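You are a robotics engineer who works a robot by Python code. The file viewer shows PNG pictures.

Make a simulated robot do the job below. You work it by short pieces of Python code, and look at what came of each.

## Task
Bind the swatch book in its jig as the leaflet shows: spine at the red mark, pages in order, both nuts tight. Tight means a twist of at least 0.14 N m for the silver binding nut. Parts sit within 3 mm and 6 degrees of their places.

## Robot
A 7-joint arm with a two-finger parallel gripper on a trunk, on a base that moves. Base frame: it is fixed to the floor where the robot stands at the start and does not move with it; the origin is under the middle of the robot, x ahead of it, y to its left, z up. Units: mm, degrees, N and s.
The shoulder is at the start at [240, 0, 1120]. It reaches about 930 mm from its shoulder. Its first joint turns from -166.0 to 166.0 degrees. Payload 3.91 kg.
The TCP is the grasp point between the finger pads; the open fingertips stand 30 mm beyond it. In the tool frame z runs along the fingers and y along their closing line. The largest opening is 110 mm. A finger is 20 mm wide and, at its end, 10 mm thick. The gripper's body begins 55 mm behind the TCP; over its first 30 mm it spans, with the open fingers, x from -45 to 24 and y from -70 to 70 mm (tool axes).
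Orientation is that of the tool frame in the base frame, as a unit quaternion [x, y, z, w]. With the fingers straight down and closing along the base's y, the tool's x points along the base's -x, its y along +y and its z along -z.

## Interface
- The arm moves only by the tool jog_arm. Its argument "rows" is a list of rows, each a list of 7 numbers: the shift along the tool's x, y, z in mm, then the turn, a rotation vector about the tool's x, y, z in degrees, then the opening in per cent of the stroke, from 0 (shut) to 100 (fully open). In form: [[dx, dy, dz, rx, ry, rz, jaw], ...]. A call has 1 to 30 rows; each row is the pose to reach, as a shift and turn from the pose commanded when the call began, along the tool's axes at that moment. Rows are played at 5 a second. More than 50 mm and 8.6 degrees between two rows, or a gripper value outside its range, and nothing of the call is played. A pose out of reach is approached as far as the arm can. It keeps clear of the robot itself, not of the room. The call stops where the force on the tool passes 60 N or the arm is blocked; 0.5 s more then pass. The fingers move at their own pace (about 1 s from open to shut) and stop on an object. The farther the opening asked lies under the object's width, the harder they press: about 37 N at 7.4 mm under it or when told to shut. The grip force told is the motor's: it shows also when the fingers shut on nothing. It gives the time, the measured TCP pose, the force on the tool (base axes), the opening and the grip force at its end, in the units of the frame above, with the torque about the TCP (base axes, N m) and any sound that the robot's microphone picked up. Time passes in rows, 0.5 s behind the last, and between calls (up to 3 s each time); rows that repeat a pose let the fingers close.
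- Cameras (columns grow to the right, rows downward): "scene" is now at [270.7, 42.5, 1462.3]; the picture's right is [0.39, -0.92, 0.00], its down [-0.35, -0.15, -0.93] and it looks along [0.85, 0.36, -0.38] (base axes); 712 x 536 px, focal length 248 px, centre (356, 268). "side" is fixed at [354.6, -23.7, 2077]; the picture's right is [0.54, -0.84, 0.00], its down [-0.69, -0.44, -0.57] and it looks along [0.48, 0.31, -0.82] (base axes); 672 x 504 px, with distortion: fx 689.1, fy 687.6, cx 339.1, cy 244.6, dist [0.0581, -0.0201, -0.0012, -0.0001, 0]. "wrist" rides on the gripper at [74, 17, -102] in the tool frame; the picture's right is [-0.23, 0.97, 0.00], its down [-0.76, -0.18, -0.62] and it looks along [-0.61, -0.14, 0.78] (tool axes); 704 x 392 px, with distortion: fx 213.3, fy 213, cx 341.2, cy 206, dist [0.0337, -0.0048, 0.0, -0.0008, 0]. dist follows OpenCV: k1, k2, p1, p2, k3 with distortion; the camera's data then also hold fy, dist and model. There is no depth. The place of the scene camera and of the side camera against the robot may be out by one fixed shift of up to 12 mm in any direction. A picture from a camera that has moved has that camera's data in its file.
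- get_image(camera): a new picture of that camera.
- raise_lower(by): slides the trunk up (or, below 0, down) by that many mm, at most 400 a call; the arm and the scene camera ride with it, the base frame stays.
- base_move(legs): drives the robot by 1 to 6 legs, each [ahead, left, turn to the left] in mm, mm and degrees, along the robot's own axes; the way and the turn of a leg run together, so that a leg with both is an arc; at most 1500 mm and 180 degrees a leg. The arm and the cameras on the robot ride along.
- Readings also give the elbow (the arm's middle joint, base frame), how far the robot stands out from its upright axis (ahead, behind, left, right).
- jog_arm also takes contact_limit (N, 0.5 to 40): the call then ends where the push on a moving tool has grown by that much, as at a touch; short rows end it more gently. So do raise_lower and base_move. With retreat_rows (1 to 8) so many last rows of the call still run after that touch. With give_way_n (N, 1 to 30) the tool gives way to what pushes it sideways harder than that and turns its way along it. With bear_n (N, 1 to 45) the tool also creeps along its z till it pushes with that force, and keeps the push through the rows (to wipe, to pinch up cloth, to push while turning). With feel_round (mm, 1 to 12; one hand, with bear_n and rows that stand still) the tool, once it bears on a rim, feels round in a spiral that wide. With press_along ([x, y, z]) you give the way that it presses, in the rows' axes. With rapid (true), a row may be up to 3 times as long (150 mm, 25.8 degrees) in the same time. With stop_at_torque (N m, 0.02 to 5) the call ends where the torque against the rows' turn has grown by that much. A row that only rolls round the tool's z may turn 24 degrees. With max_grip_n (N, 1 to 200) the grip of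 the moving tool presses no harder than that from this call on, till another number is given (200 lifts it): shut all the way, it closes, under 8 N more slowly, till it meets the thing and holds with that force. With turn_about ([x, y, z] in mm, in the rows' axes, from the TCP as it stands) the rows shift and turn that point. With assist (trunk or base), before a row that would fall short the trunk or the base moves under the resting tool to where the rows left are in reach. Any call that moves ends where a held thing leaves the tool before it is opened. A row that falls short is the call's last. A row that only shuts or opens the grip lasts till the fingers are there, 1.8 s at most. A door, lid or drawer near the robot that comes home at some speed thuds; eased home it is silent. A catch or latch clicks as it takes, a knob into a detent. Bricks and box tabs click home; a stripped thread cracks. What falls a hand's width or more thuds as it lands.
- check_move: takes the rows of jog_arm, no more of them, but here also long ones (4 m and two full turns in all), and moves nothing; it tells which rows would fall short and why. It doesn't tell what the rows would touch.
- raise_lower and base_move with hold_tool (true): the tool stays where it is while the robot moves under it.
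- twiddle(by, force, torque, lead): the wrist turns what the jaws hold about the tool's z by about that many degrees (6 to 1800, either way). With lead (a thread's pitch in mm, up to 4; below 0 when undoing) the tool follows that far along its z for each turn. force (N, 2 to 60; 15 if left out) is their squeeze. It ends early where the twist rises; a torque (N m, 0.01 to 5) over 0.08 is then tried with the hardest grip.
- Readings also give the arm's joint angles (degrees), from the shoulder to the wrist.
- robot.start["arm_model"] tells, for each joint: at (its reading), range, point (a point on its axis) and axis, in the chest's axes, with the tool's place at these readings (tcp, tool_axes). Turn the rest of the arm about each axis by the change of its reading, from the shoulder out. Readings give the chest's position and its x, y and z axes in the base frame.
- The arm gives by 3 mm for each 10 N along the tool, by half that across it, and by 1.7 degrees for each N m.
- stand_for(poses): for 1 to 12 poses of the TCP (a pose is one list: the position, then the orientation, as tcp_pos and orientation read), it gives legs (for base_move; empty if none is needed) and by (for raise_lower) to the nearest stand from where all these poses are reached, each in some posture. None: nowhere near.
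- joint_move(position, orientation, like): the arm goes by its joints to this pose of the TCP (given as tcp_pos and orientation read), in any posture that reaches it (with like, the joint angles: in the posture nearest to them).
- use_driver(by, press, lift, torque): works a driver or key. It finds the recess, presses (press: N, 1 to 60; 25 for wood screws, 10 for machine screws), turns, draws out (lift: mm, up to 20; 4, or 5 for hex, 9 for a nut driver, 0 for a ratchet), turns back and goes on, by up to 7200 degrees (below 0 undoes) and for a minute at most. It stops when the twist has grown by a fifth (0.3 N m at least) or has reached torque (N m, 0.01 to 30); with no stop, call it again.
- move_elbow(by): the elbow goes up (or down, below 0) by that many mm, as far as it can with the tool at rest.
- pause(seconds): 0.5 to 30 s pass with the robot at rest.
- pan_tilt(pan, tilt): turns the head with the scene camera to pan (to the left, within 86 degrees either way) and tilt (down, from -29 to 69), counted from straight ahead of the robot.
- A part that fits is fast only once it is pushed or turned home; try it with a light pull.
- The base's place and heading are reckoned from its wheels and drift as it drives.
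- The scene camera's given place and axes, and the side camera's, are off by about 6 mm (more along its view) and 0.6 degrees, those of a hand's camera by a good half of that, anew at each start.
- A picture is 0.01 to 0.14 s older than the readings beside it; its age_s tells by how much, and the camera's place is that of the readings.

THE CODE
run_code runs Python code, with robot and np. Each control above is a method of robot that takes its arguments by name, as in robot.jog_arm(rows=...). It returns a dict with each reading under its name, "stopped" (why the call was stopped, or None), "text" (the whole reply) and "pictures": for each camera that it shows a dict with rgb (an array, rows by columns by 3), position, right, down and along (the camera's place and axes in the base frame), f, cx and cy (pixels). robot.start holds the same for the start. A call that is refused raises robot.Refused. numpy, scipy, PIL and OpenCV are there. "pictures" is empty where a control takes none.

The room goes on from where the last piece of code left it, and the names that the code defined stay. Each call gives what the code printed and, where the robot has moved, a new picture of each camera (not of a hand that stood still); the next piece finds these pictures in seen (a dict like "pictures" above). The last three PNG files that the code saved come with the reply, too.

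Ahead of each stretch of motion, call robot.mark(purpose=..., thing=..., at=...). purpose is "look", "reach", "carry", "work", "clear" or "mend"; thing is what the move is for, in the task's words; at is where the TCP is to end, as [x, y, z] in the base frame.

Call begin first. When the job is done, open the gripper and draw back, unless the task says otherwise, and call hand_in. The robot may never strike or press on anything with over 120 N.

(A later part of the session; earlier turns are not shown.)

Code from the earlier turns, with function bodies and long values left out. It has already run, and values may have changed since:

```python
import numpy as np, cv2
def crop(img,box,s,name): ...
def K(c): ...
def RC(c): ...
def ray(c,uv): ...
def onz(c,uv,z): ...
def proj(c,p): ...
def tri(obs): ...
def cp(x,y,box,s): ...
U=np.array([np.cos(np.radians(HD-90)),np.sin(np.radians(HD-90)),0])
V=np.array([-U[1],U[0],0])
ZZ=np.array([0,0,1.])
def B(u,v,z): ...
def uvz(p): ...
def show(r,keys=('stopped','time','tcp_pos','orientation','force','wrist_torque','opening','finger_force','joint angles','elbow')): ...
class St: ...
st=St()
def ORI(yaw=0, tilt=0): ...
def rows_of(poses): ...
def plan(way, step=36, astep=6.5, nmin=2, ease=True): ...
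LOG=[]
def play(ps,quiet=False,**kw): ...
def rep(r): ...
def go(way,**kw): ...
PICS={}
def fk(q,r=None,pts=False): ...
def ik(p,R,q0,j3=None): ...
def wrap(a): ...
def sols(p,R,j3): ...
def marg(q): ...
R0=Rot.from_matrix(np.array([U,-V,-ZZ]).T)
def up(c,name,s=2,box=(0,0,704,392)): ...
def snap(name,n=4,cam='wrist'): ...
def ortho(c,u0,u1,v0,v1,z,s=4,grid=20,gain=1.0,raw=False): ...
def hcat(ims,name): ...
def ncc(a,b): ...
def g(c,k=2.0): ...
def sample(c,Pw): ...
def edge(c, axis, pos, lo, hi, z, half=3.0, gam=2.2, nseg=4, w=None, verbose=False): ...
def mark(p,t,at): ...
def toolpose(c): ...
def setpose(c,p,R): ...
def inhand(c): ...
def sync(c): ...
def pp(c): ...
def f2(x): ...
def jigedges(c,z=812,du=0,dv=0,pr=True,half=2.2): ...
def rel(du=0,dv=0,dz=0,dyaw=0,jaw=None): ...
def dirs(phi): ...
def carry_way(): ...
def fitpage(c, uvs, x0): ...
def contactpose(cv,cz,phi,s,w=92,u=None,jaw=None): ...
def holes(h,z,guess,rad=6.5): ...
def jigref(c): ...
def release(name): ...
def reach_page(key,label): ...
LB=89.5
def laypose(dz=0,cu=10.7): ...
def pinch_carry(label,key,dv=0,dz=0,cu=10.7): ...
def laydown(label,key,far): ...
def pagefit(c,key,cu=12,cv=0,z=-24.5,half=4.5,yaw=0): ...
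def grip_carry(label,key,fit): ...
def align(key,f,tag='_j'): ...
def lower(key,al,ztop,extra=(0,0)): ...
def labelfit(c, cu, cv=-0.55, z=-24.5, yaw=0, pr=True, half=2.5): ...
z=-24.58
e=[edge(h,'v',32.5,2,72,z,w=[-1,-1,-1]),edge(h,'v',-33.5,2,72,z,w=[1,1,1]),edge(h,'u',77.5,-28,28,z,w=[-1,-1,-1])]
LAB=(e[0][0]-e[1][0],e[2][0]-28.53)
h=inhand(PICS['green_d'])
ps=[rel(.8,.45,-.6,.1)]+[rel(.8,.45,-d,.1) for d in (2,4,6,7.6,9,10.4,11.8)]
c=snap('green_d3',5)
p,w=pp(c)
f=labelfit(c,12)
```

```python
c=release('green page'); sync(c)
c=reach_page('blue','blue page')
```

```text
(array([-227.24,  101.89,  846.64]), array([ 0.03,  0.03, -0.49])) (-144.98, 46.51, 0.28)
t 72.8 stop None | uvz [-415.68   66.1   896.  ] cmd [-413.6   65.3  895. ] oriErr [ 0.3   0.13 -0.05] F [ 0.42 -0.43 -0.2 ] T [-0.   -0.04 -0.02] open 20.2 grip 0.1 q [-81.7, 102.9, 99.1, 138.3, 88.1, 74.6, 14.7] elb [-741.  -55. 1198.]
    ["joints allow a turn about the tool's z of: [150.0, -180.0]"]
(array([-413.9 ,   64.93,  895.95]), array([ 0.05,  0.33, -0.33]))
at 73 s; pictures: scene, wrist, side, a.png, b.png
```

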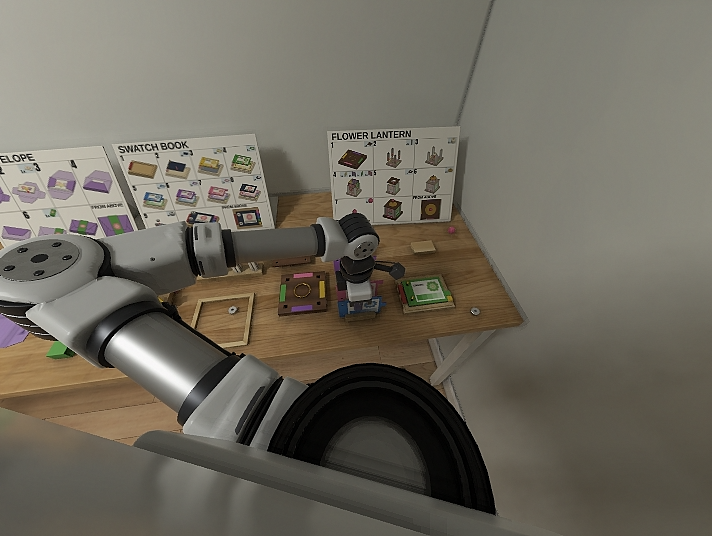

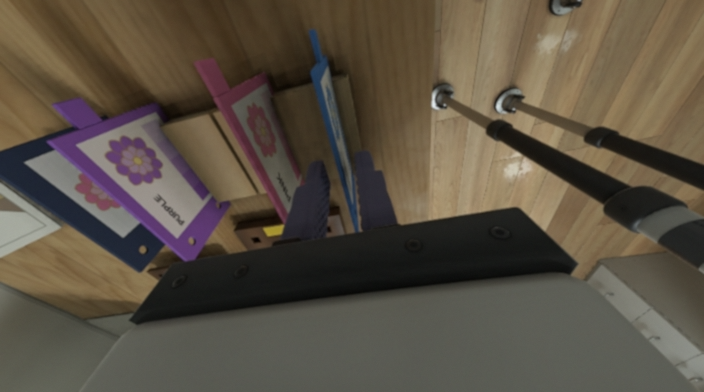

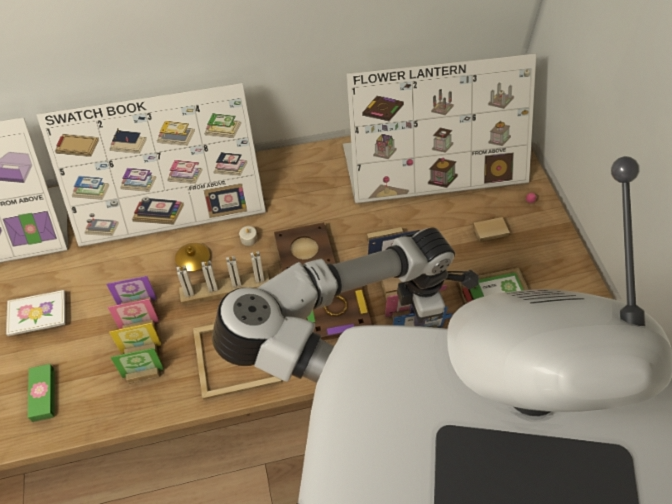

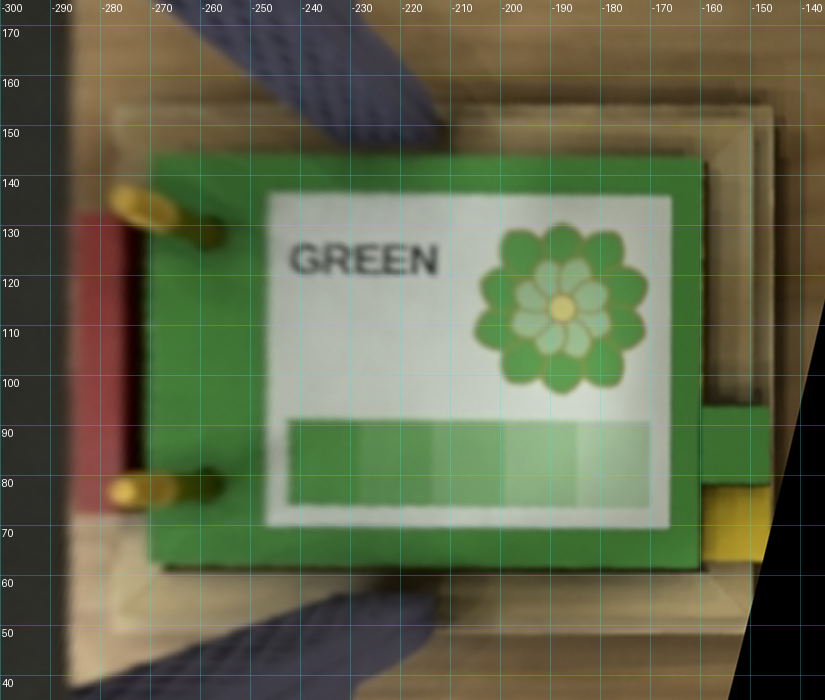

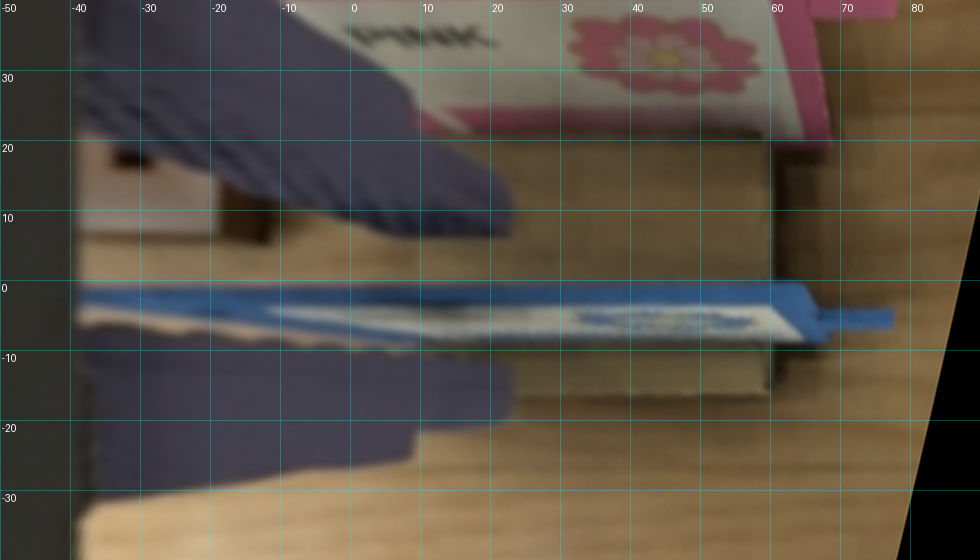

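```python
for l in LOG[-16:]:
    if l['stopped']: print(l['time'],l['stopped'][:20],uvz(l['tcp_pos']),l['force'])
c,far=pinch_carry('blue page','blue',dv=-1.3,dz=-1,cu=9.8)
```

```text
43.1 stopped in row 12: t [-242.4   103.31  845.5 ] [-0.3, -0.3, -0.1]
54.1 stopped in row 3: th [-174.23  301.49  894.4 ] [-0.5, -0.1, 0.4]
64.2 stopped in row 7: th [-227.31  104.68  862.4 ] [0.2, 0.3, -0.6]
66.4 stopped in row 8: th [-227.32  104.25  854.7 ] [-0.1, -0.7, -0.2]
68.7 stopped in row 8: th [-227.11  103.89  847.  ] [-1.2, 0.8, 2.0]
pinch 1.2 19.3 None
t 79.6 stop None | uvz [-173.76  304.16  897.1 ] cmd [-173.3   302.38  894.31] oriErr [ 0.12 -0.23 -0.24] F [-0.85 -0.13  0.3 ] T [ 0.03 -0.01 -0.01] open 1.2 grip 22.5 q [-10.6, 88.5, 100.1, 26.4, 63.8, 108.4, 52.4] elb [-353.   95. 1104.]
    ["joints allow a turn about the tool's z of: [120.0, -230.0]"]
(array([-172.91,  302.42,  897.19]), array([-29.82,  -0.1 ,  -0.26]))
block far (294.71, -0.95) right (-127.35, 0.0)
at 80 s; pictures: scene, wrist, side, b.png
```

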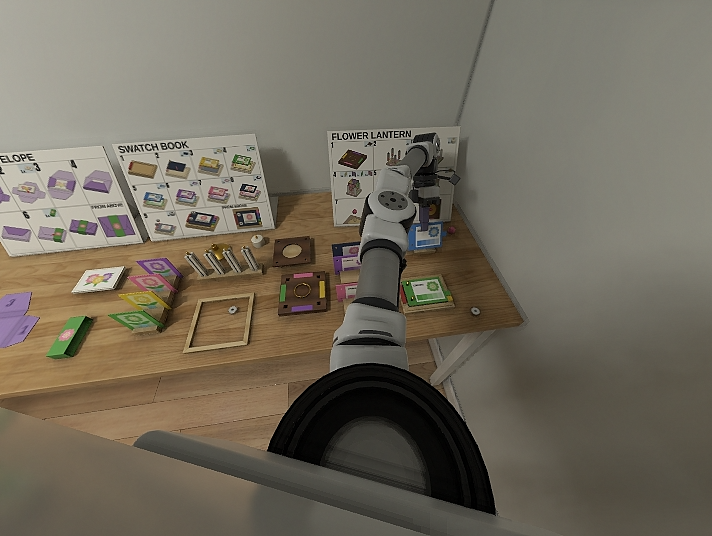

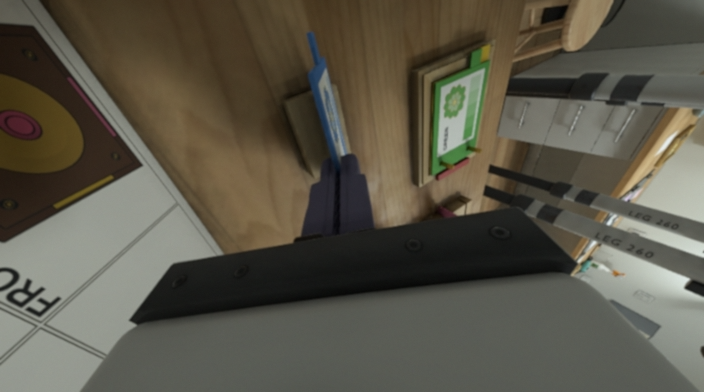

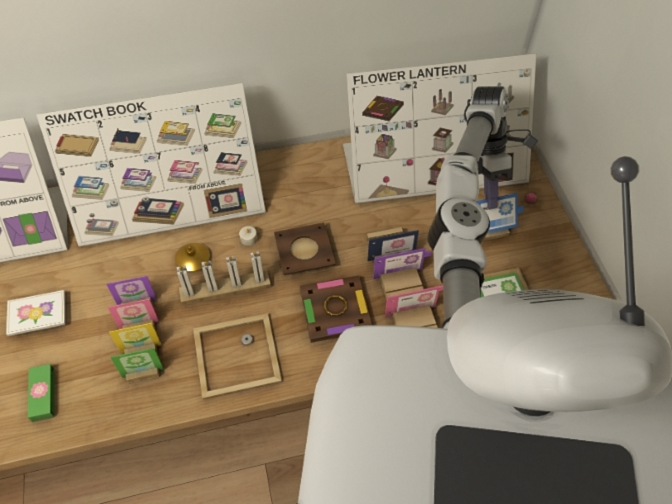

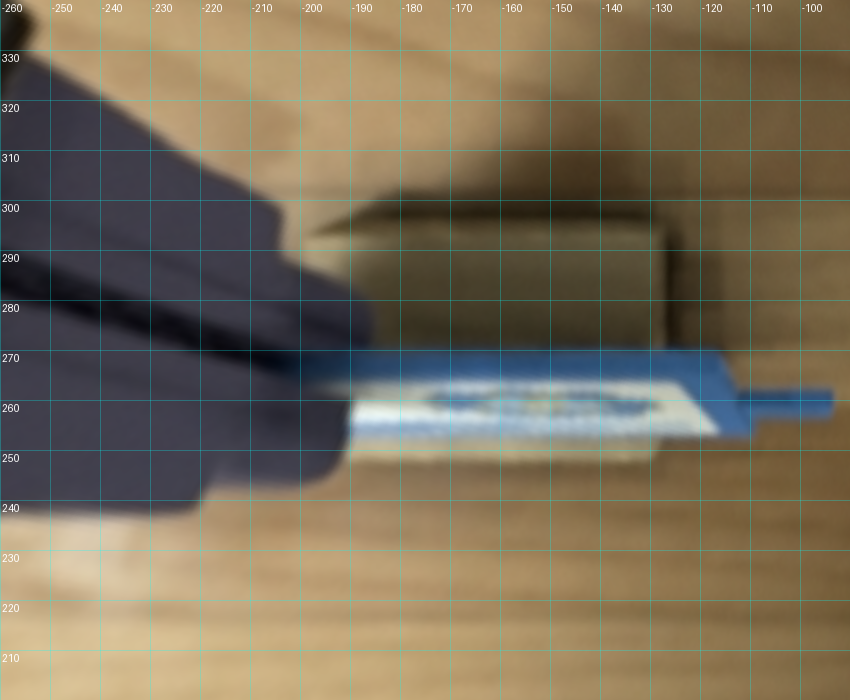

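```python
def laydown(label,key,far):
    c0=PICS[key+'_l0']; sync(c0); u,v,z=uvz(st.p)
    dv=float(np.clip((far-45.5+8.5)-(v-LB*.5+.87),-3,3))
    ps=[rel(0,dv,-1.3)]+[rel(0,dv,-d) for d in (2.6,3.8,5,6.2,7.4,8.6,9.8)]
    mark('carry',label+', laid flat on the block',B(u,279,840.3))
    r=play(ps,contact_limit=3.5,quiet=True); c=snap(key+'_l1',1); st.p=(st.p+toolpose(c)[0])/2
    u,v,z=uvz(st.p); print('set down',str(r['stopped'])[:18],uvz(r['tcp_pos']),pp(c)[0])
    assert r['stopped']
    L=float(np.clip((z-813.35)/np.cos(np.radians(30)),88.5,91.5)); off=(v-L*.5+.87)-256.6; s0=3.2+(91.1-L); fo=far-294.5
    print('L',L,'off',off,'s',s0)
    path=[(328.8+off,844,30,s0),(330+off,839,30,s0),(330.8+off,831.5,30,s0),(329.5+off,823.8,30,s0),(325+off*.8,817.3,28,s0+.3),(320+off*.5+fo*.5,813.2,22,s0+.6),(318.5+fo,812.7,15,s0+.3),(319.5+fo,812.9,8,3.4),(322.5+fo,812.9,2.5,2.8),(324+fo,812.9,0,2.4)]
    ps=[rel(jaw=30),rel(jaw=84)]+[contactpose(*x,u=u,jaw=84) for x in path]
    play(ps); c=snap(key+'_l2',4);print(pp(c)); ortho(c,-260,-80,200,350,816,s=5,grid=10,gain=1.5).save('a.png'); return c
c=laydown('blue page','blue',294.0)
fit=pagefit(c,'blue',11,0,-24); fit=labelfit(c,*fit)
```

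```text
set down stopped in row 5:  [-173.03  301.54  892.3 ] [-171.97  301.18  892.95]
L 91.5 off -0.12410725358603258 s 2.7999999999999945
t 84.5 stop None | uvz [-171.86  278.88  839.7 ] cmd [-172.5  278.   839.8] oriErr [-0.13  0.3   0.21] F [-0.08 -0.64 -0.1 ] T [-0.01  0.    0.02] open 92.1 grip 0.1 q [-30.1, 93.5, 106.2, 77.4, 82.6, 75.2, 23.7] elb [-477.  108. 1134.]
    ["joints allow a turn about the tool's z of: [140.0, -200.0]"]
(array([-173.17,  277.82,  839.81]), array([-0.32,  0.  ,  0.23]))
page in hand: centre 9.57 -0.19 top -24.49 yaw 1.69 slopes 1.86 1.52 1.72
label: centre 9.58 -0.20 top -24.11 yaw 1.71 slopes 1.71 1.71 length 80.23
at 85 s; pictures: scene, wrist, side, a.png
```

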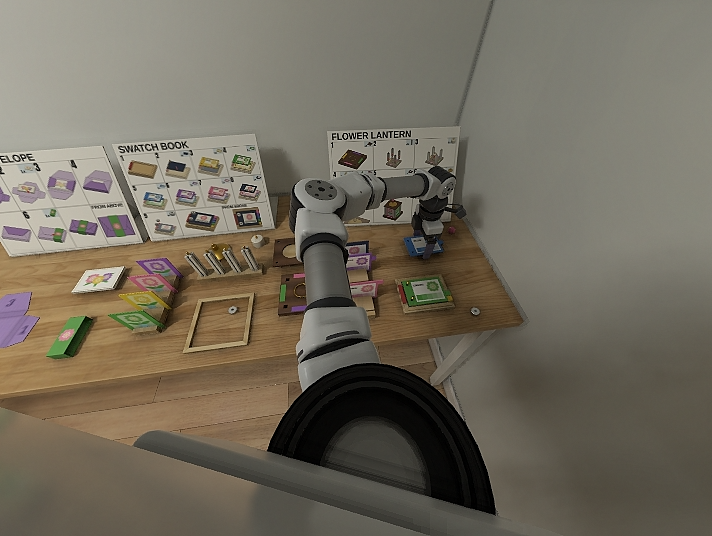

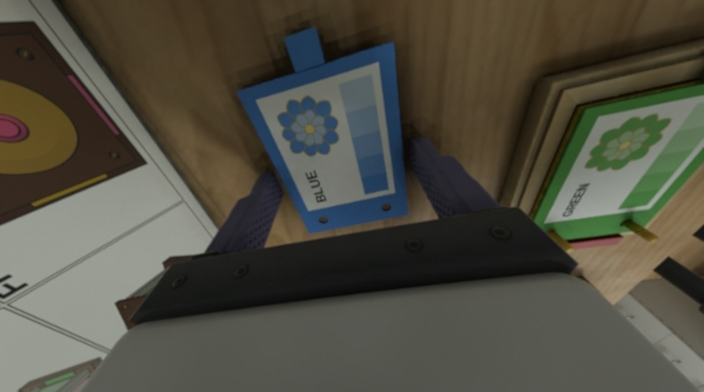

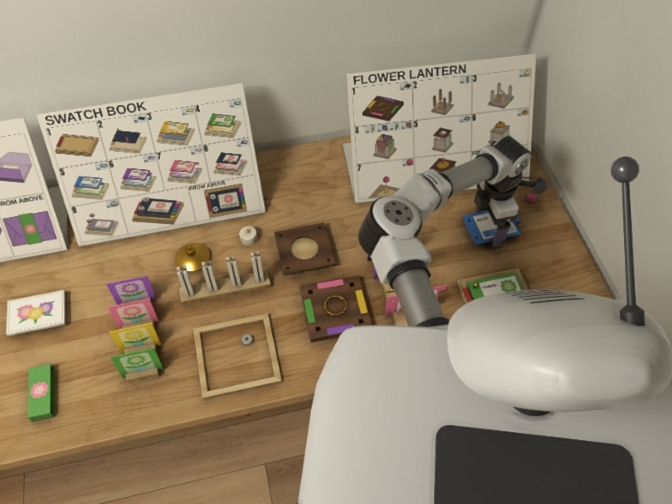

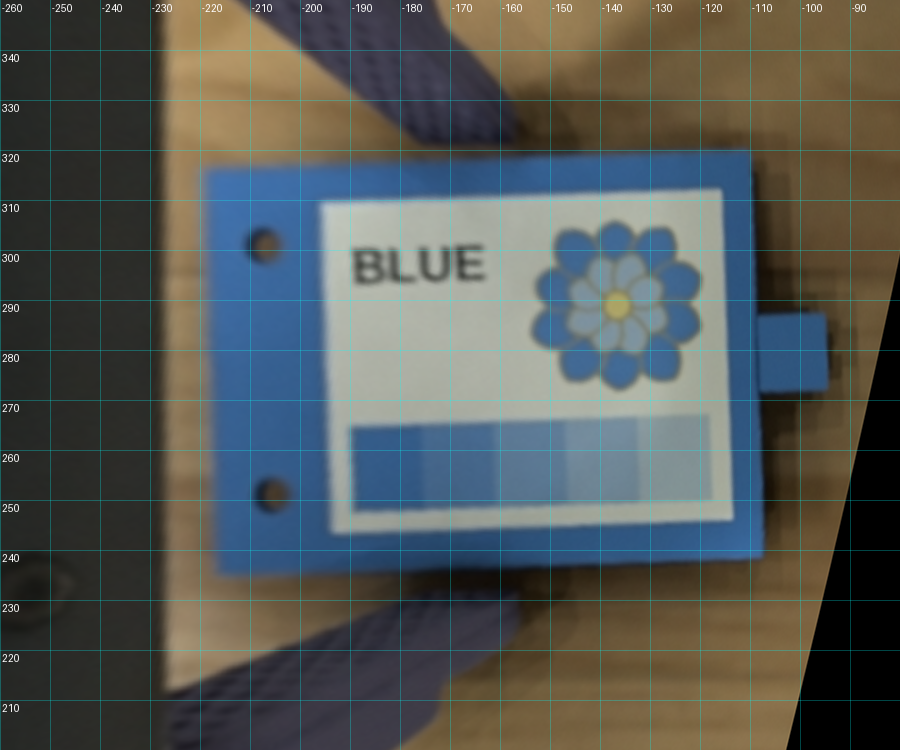

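```python
def jigcam(c,pr=True):
    # camera pose corrected so that the jig plate is at: near 46.2, far 157.8, right -145.3, yaw 0
    d=dict(c)
    for it in range(3):
        hf=3 if it==0 else 1.8
        near=edge(d,'v',46.2,-222,-172,812,half=hf,w=[1,1,1]); far=edge(d,'v',157.8,-157,-147.5,812,half=hf,w=[-1,-1,-1],nseg=1); right=edge(d,'u',-145.3,149,156,812,half=hf-.3,w=[-1,-1,-1],nseg=1)
        cp_=uvz(d['position']); k=(far[0]-near[0])/111.6; k=float(np.clip(k,.98,1.02))
        nz=812+(cp_[2]-812)/k; nu=-145.3+(cp_[0]-right[0])/k; nv=46.2+(cp_[1]-near[0])/k
        d['position']=B(nu,nv,nz)
    if pr: print('jigcam shift',uvz(d['position'])-uvz(c['position']),'near slope',near[1])
    return d
ims=[]
for n in ('j2','yellow page_rel','green page_rel'):
    d=jigcam(PICS[n]); ims.append(ortho(d,-270,-246,66,138,837.6,s=13,grid=2,gain=1.3))
hcat(ims,'a.png')
for n in ('y1','y2','green_j','green_d','green_d2','green_d3'):
    d=jigcam(PICS[n]); print(n,pp(d))
```

```text
jigcam shift [ 0.12 -1.07  0.46] near slope 0.23
jigcam shift [0.41 0.29 0.22] near slope 0.13
jigcam shift [-0.4   0.07  1.38] near slope 0.26
jigcam shift [-0.23 -0.14  0.69] near slope -0.16
y1 (array([-245.2 ,  102.63,  869.45]), array([ 0.01, -0.03,  0.14]))
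jigcam shift [0.33 0.49 0.95] near slope -0.12
y2 (array([-242.73,  103.5 ,  846.06]), array([-0.05, -0.06,  0.06]))
jigcam shift [-0.42  1.72  1.52] near slope -0.25
green_j (array([-225.18,  104.49,  868.81]), array([-0.25, -0.03, -0.  ]))
jigcam shift [ 0.03 -0.63 -0.69] near slope 0.19
green_d (array([-228.06,  103.95,  863.57]), array([-0.07, -0.02, -0.51]))
jigcam shift [0.05 0.91 1.07] near slope -0.05
green_d2 (array([-228.16,  102.45,  855.93]), array([-0.11, -0.01, -0.57]))
jigcam shift [-0.95  0.02  0.8 ] near slope 0.38
green_d3 (array([-227.61,  103.01,  847.97]), array([ 0.01, -0.11, -0.61]))
at 85 s; pictures: a.png
```

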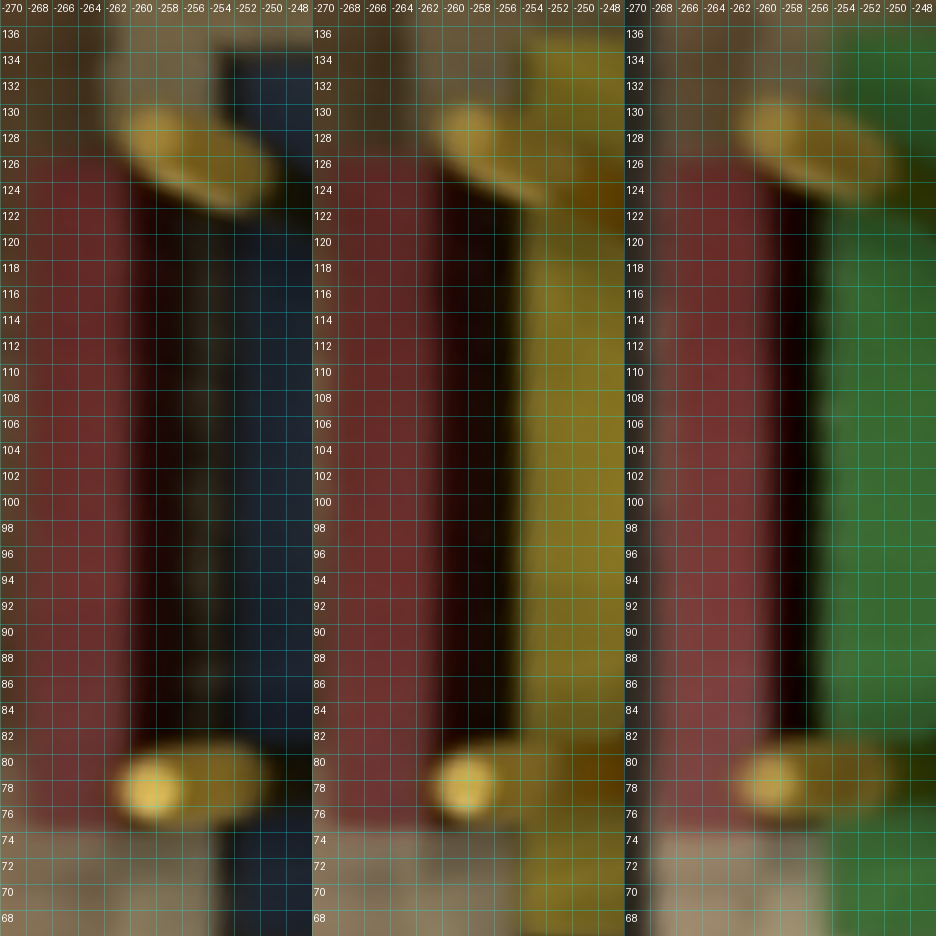

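```python
POST=np.array([-257.7,102.7]); 
def align(key,f,tag='_j',fitf=None):
    c=snap(key+tag,6); f=(fitf or labelfit)(c,*f); d=jigcam(c); p,w=pp(d)
    pt,Rt=toolpose(d); hole=uvz(pt+(Rt*R0.inv()).apply((f[0]-43)*U+(f[1]-43*np.tan(np.radians(f[3])))*V+f[2]*ZZ))
    jy=jigref(c)[2]; du,dv=POST-hole[:2]; dy=-(w[2]+f[3])+jy*.5-.15
    print('pose',p,w,'holes',hole,'-> du %.2f dv %.2f dyaw %.2f'%(du,dv,dy))
    ortho(d,-310,-120,25,185,812,s=5,grid=10,gain=1.5).save('a.png')
    return du,dv,dy,hole[2],f
def grip_carry(label,key,fit,CU=25.5,fitf=None):
    cu,cv,z,yaw=fit; sync(PICS[key+'_l2']); a=np.tan(np.radians(yaw))
    du=cu-CU; dv=cv-a*CU+.55; dz=float(np.clip(z+25,-3,3)); print('adjust',du,dv,dz,yaw)
    p0=rel(du,dv,dz,yaw); mark('reach',label+', by its edges',p0[0])
    r=play([rel(du*.5,dv*.6+.3,dz*.5,yaw*.6),p0,p0,(p0[0],p0[1],60)],max_grip_n=18,quiet=True); print('grip',r['opening'],r['finger_force'])
    assert 79<r['opening']<83.5
    c=snap(key+'_g',3); f=(fitf or labelfit)(c,CU,-.55,-25,0,half=4); sync(c)
    u,v,z=uvz(st.p); tu=POST[0]+43-f[0]-.5; tz=843.3-f[2]
    mark('carry',label+' onto the posts',B(tu,103.5,850))
    go([(B(u-3,v-8,z+22),st.R,60),(B(u+(tu-u)*.6,180,881),ORI(yaw*.3),60),(B(tu+1.5,110,877),ORI(0),60),(B(tu,103.3,tz-.5),ORI(-.2-f[3]),60)],step=24)
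    return align(key,f,fitf=fitf)
al=grip_carry('blue page','blue',fit)
```

```text
adjust -15.92232256115976 -0.40743034971967695 0.8865274007654307 1.71
grip 81.5 15.0
label: centre 25.85 -0.56 top -25.99 yaw -0.20 slopes -0.21 -0.19 length 80.18
t 89.2 stop None | uvz [-241.36  102.23  868.  ] cmd [-241.05  103.3   868.79] oriErr [0.17 0.43 0.06] F [ 0.36  0.21 -0.1 ] T [0.01 0.04 0.03] open 81.5 grip 15.9 q [-47.4, 102.2, 105.1, 120.8, 86.6, 71.4, -1.6] elb [-579.   76. 1191.]
    ["joints allow a turn about the tool's z of: [170.0, -170.0]"]
label: centre 25.85 -0.56 top -26.00 yaw -0.19 slopes -0.19 -0.19 length 80.19
jigcam shift [-0.84  0.15  1.15] near slope -0.25
pose [-240.13  101.15  868.92] [-0.11  0.46  0.1 ] holes [-257.49  100.66  843.05] -> du -0.21 dv 2.04 dyaw -0.22
at 89 s; pictures: scene, wrist, side, a.png
```

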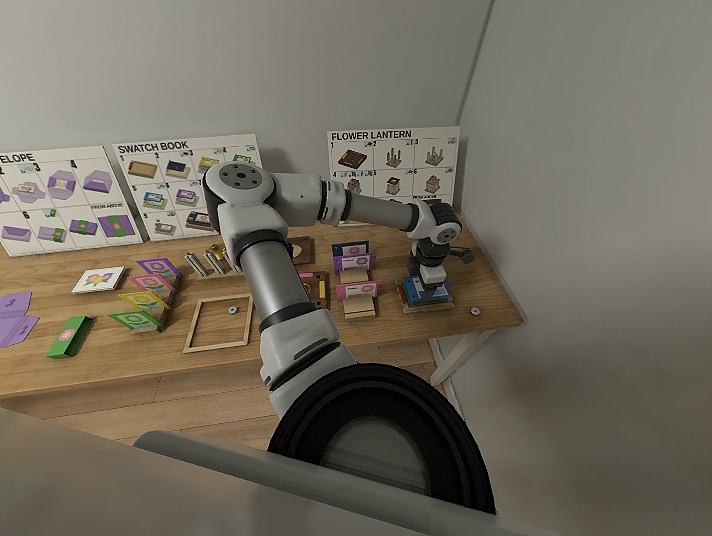

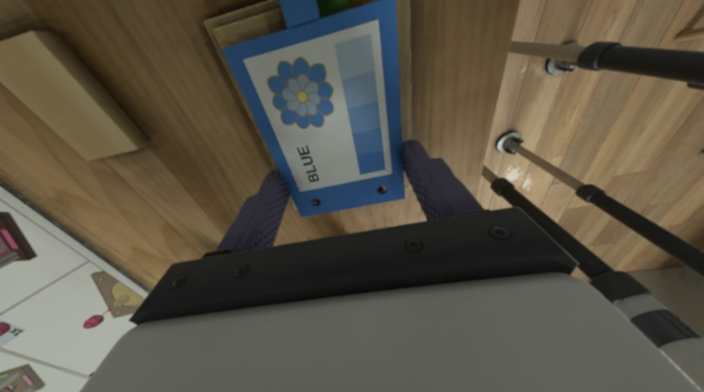

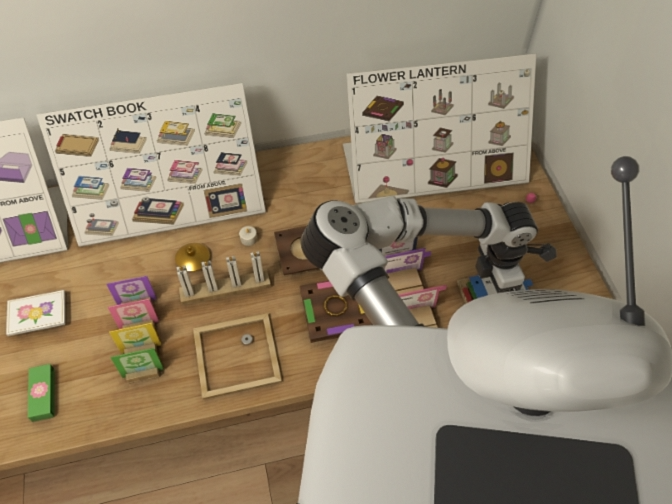

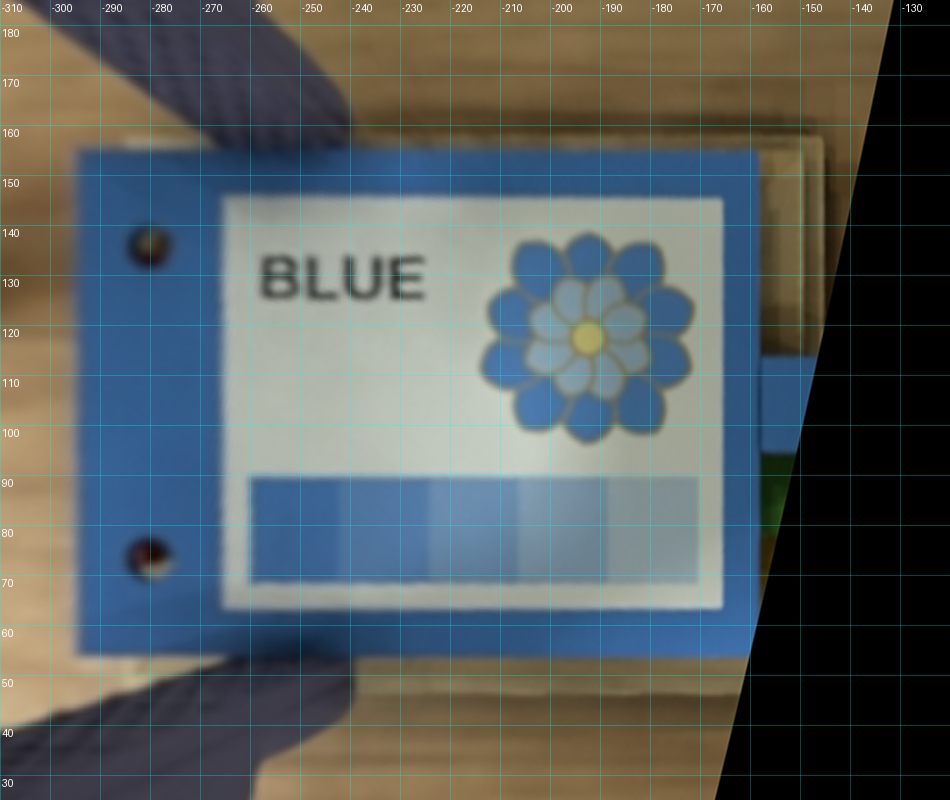

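```python
def lower(key,al,ztop,fitf=None):
    du,dv,dy,hz,f=al
    assert abs(du)<4.5 and abs(dv)<4.5 and abs(dy)<2
    if np.hypot(du,dv)>.9 or hz>845:
        play([rel(du,dv+np.radians(dy)*(43-f[0]),-max(hz-842.4,0),dy)],quiet=True)
        du,dv,dy,hz,f=align(key,f,'_j2',fitf)
        assert np.hypot(du,dv)<1.6
    dv+=np.radians(dy)*(43-f[0])
    D=hz-ztop; ds=[.4,1.4,2.8,4.5,6.5]
    while ds[-1]<D-7: ds.append(ds[-1]+3)
    while ds[-1]<D+2: ds.append(ds[-1]+1.6)
    r=play([rel(du,dv,-d,dy) for d in ds],contact_limit=5)
    c=snap(key+'_d',5); f=(fitf or labelfit)(c,*f); p,w=pp(jigcam(c)); print('pose',p,w,'page top',p[2]+f[2],'aim',ztop,'hole',p[0]+f[0]-43,p[1]+f[1])
    ortho(inhand(c),-60,95,-65,65,f[2],s=6,grid=10,gain=1.5).save('a.png'); return p[2]+f[2]
lower('blue',al,822.5)
```

```text
label: centre 25.85 -0.55 top -26.00 yaw -0.20 slopes -0.2 -0.19 length 80.19
jigcam shift [-0.65  0.22  1.05] near slope -0.04
pose [-239.92  103.23  868.57] [-0.23  0.3  -0.03] holes [-257.21  102.72  842.65] -> du -0.49 dv -0.02 dyaw 0.15
t 91.3 stop stopped in row 6: the force on the tool changed by as much as was asked; the commanded pose now lies on the row's line, as far along as the tool got | uvz [-241.29  105.91  865.4 ] cmd [-241.29  105.91  865.4 ] oriErr [0. 0. 0.] F [-0.03 -1.98  0.6 ] T [-0.03  0.04 -0.04] open 81.5 grip 15.1 q [-47.3, 101.9, 105.5, 120.0, 86.7, 71.2, -0.9] elb [-582.   74. 1187.]
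    ["joints allow a turn about the tool's z of: [170.0, -170.0]", "stopped in row 6: the force on the tool changed by as much as was asked; the commanded pose now lies on the row's line, as far along as the tool got"]
label: centre 25.85 -0.56 top -26.24 yaw -0.22 slopes -0.35 -0.1 length 80.4
jigcam shift [-0.26 -0.05  1.28] near slope -0.63
pose [-240.65  104.98  865.82] [-0.17  0.38  0.04] page top 839.5870923552752 aim 822.5 hole -257.8033913685015 104.41874373159517
at 91 s; pictures: scene, wrist, side, a.png
```

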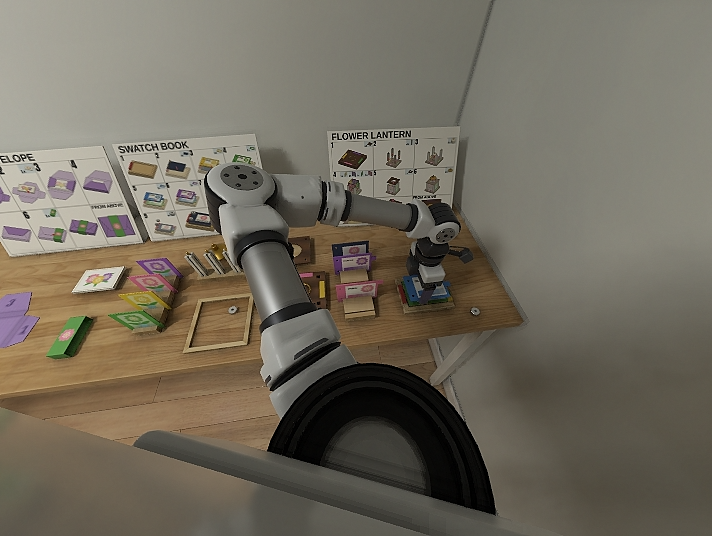

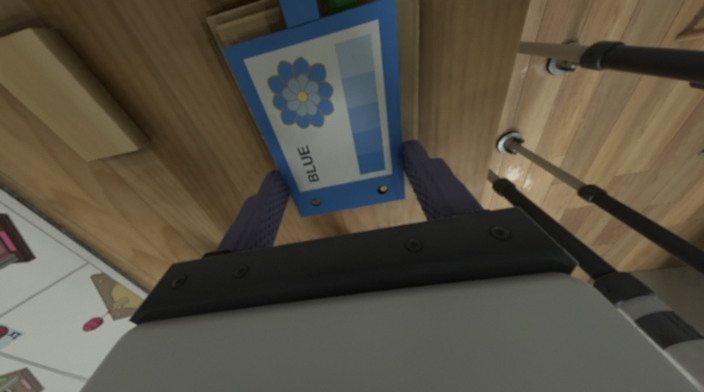

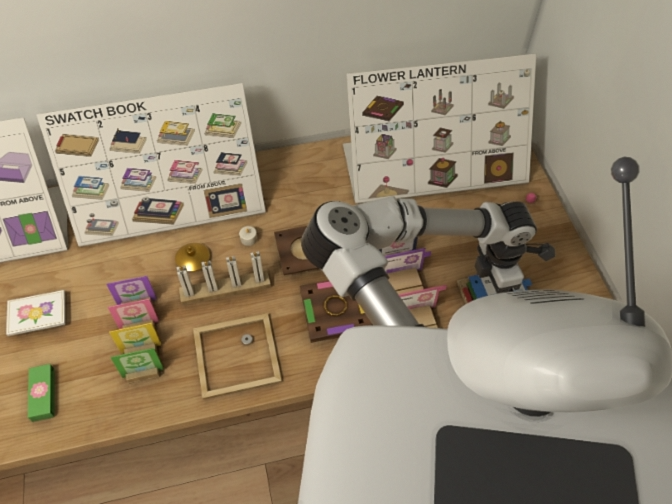

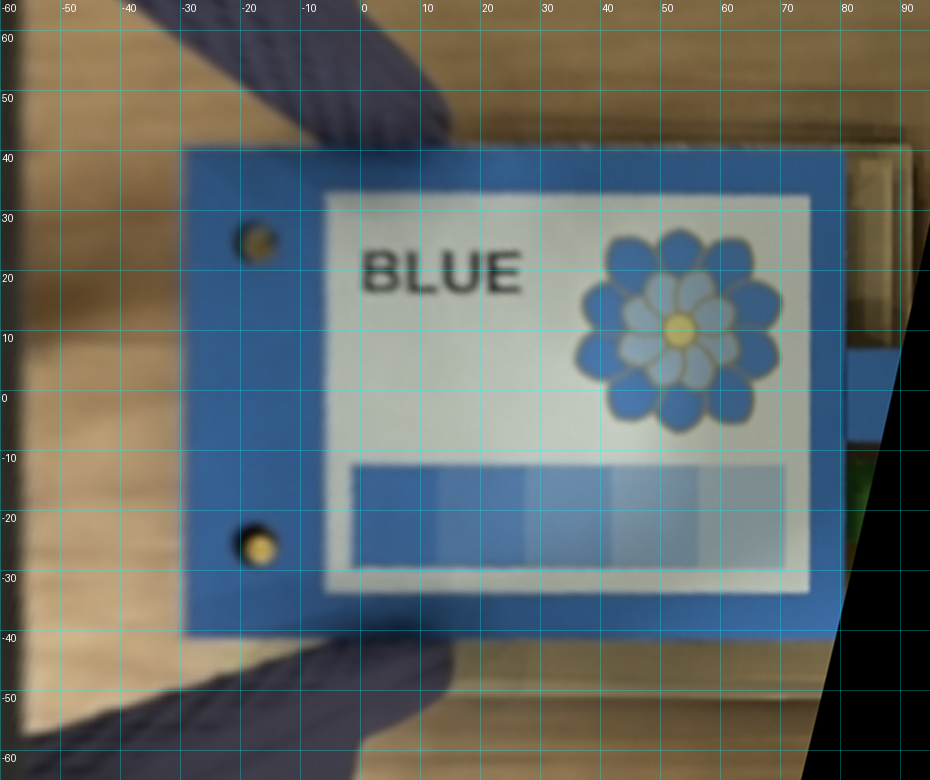

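```python
ps=[rel(.1,-1.3,-.3)]+[rel(.1,-1.3,-d) for d in (1.5,3,5,7.5,10,12.5,14.3,16,17.5,19)]
r=play(ps[:1],quiet=True)
ps=[rel(0,0,-d) for d in (1.2,2.7,4.7,7.2,9.7,12.2,14,15.7,17.2,18.7)]
r=play(ps,contact_limit=6,give_way_n=2)
def after(key,f,ztop,fitf=None):
    c=snap(key+'_d',5); f=(fitf or labelfit)(c,*f); p,w=pp(jigcam(c)); print('pose',p,w,'page top',p[2]+f[2],'aim',ztop,'hole',p[0]+f[0]-43,p[1]+f[1])
    ortho(inhand(c),-60,95,-65,65,f[2],s=6,grid=10,gain=1.5).save('a.png'); return p[2]+f[2]
after('blue',al[4],822.5)
```

```text
t 94.5 stop stopped in row 10: the force on the tool changed by as much as was asked; the commanded pose now lies on the row's line, as far along as the tool got | uvz [-240.83  104.27  849.6 ] cmd [-240.83  104.27  849.6 ] oriErr [0. 0. 0.] F [ 0.7  -0.15 -0.2 ] T [-0.01 -0.02  0.03] open 81.5 grip 15.0 q [-46.8, 100.8, 107.3, 119.8, 88.7, 70.2, -1.6] elb [-578.   78. 1179.]
    ["joints allow a turn about the tool's z of: [170.0, -170.0]", "stopped in row 10: the force on the tool changed by as much as was asked; the commanded pose now lies on the row's line, as far along as the tool got"]
label: centre 25.85 -0.54 top -26.24 yaw -0.22 slopes -0.35 -0.1 length 80.39
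jigcam shift [ 1.67 -0.58  0.16] near slope 0.06
pose [-240.67  103.98  850.34] [-0.04  0.38  0.11] page top 824.105639280902 aim 822.5 hole -257.81744826700645 103.43688422789536
at 94 s; pictures: scene, wrist, side, a.png
```

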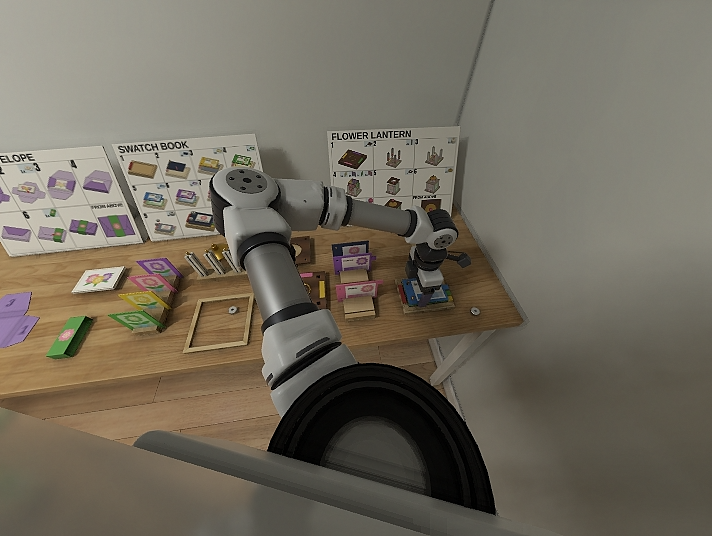

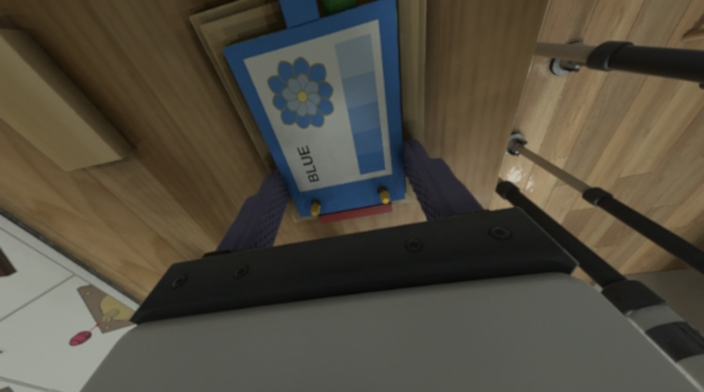

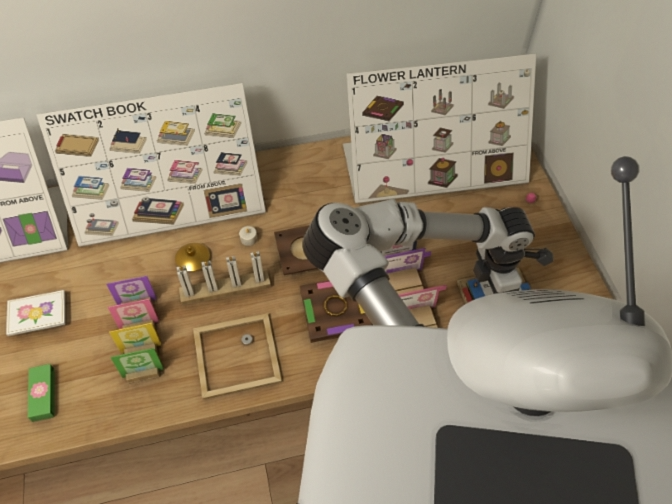

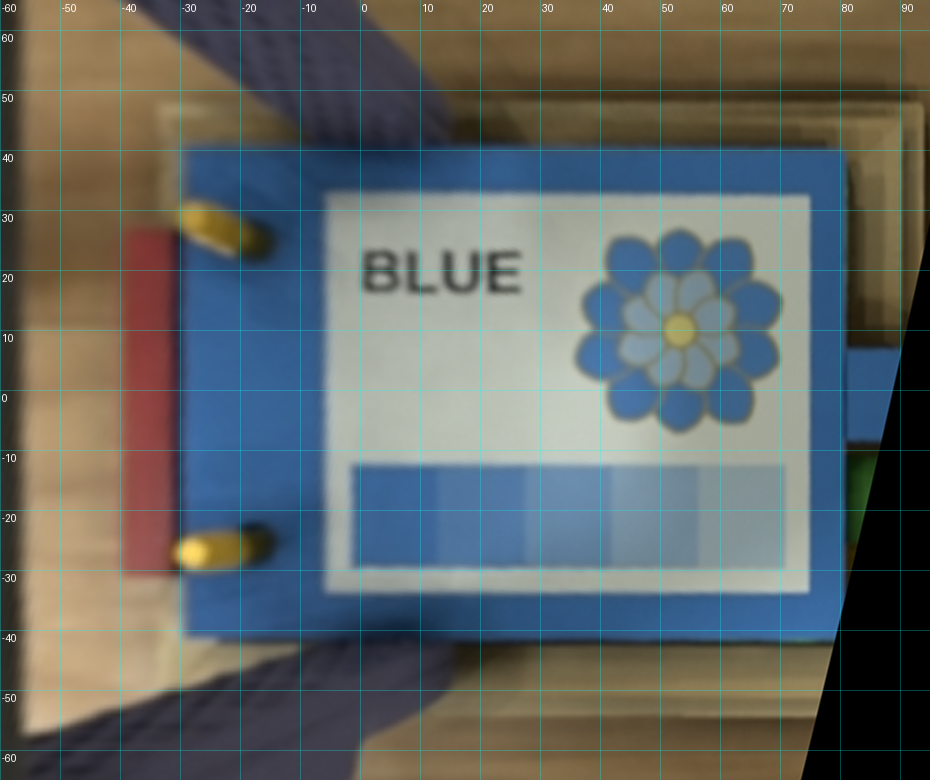

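```python
def tipview(c):
    d=jigcam(c); ortho(d,-268,-248,68,136,838.6,s=12,grid=2,gain=1.3).save('c.png'); return d
c=release('blue page'); sync(c); tipview(c); f=labelfit(c,25.5,-.5,-27.5); print('top',pp(jigcam(c))[0][2]+f[2])
c=reach_page('purple','purple page')
```

```text
(array([-242.32,  104.51,  850.06]), array([-0.07,  0.37,  0.11])) (-147.0, 46.8, 0.15)
jigcam shift [ 1.66 -0.53  0.23] near slope 0.14
label: centre 25.92 -2.49 top -27.85 yaw -0.26 slopes -0.17 -0.35 length 80.02
jigcam shift [ 1.66 -0.53  0.23] near slope 0.14
top 822.436826421973
t 98.4 stop None | uvz [-412.85  207.98  894.2 ] cmd [-413.6  208.5  895. ] oriErr [-0.02  0.26 -0.16] F [ 0.13 -0.43  0.5 ] T [-0.01  0.04 -0.03] open 19.7 grip 0.1 q [-69.5, 102.5, 102.1, 111.2, 82.4, 74.8, 30.6] elb [-695.    5. 1195.]
    ["joints allow a turn about the tool's z of: [140.0, -210.0]"]
(array([-412.27,  207.39,  894.99]), array([-0.21,  0.35, -0.39]))
at 98 s; pictures: scene, wrist, side, a.png, c.png, b.png
```

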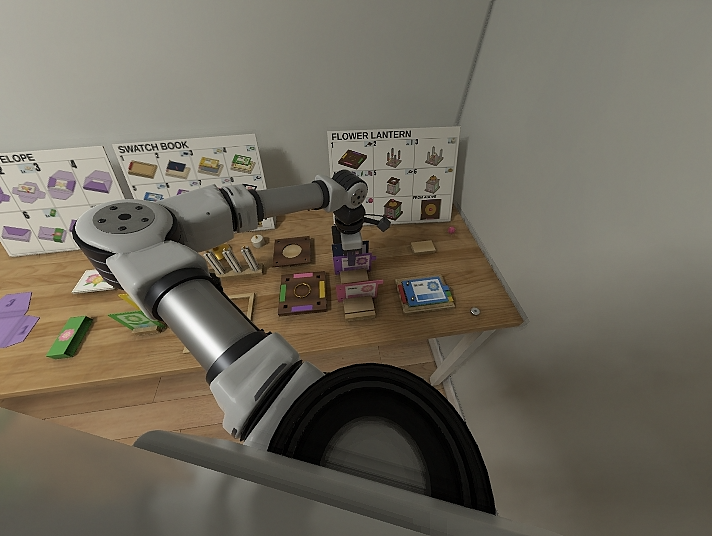

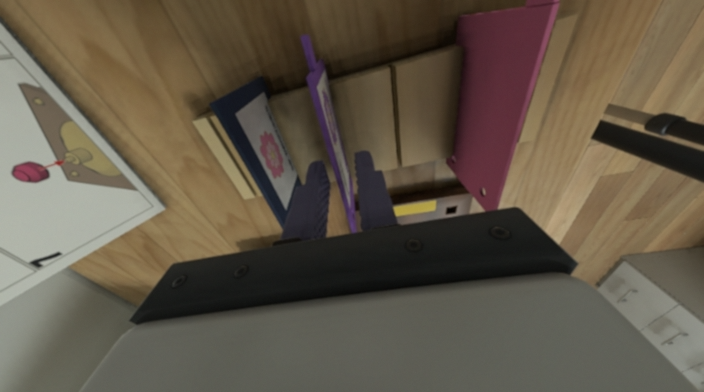

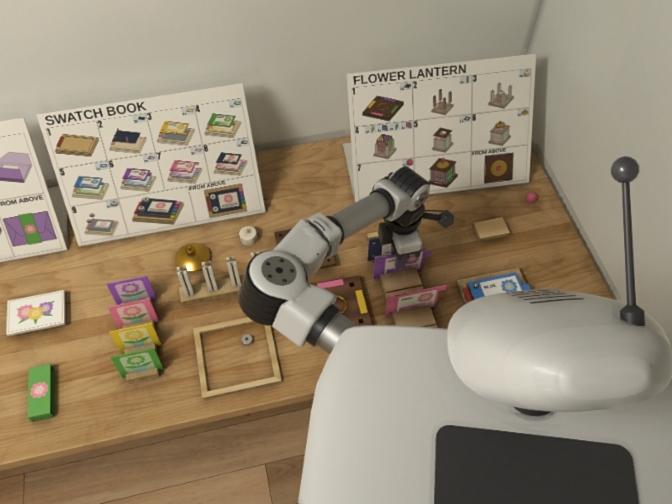

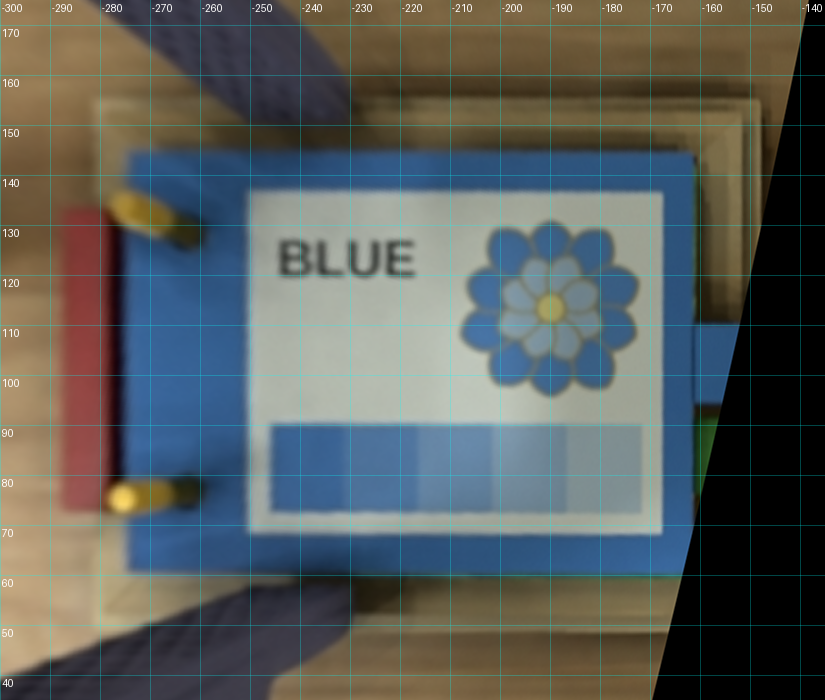

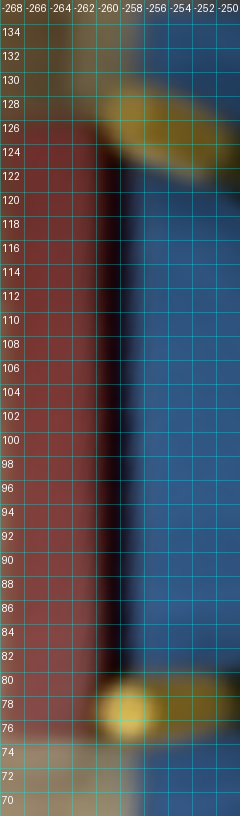

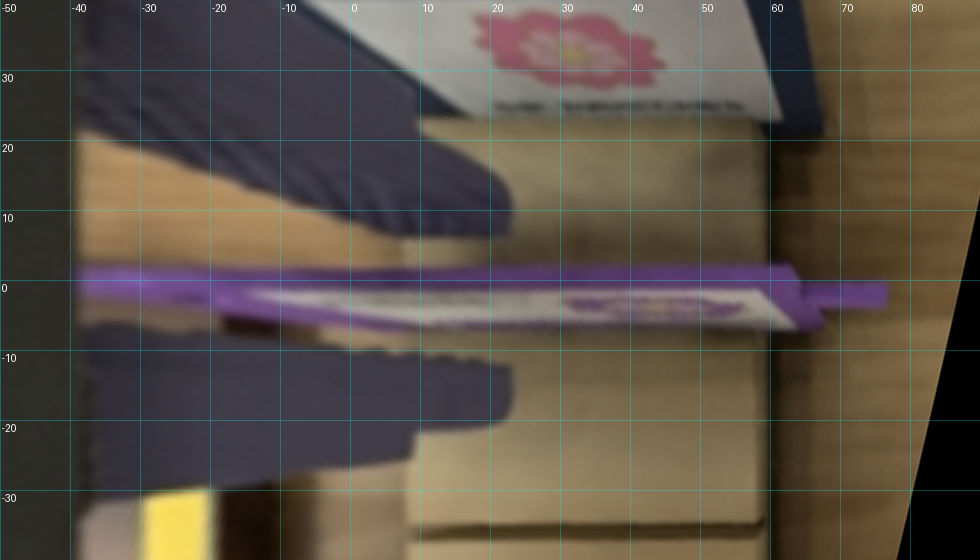

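```python
POST=np.array([-257.55,101.8])
c,far=pinch_carry('purple page','purple',dv=.9,dz=-.5,cu=8.3)
```

```text
pinch 1.3 35.8 None
t 103.3 stop None | uvz [-171.56  304.2   894.4 ] cmd [-171.8   302.38  894.31] oriErr [ 0.07 -0.06 -0.16] F [-0.49  0.08 -0.5 ] T [-0.03  0.04 -0.02] open 1.5 grip 22.8 q [-10.3, 88.6, 101.8, 26.4, 62.1, 107.8, 52.3] elb [-356.   92. 1107.]
    ["joints allow a turn about the tool's z of: [120.0, -230.0]"]
(array([-170.32,  301.1 ,  893.47]), array([-29.96,   0.11,  -0.17]))
block far (294.96, -0.64) right (-126.75, 0.0)
at 103 s; pictures: scene, wrist, side, b.png
```

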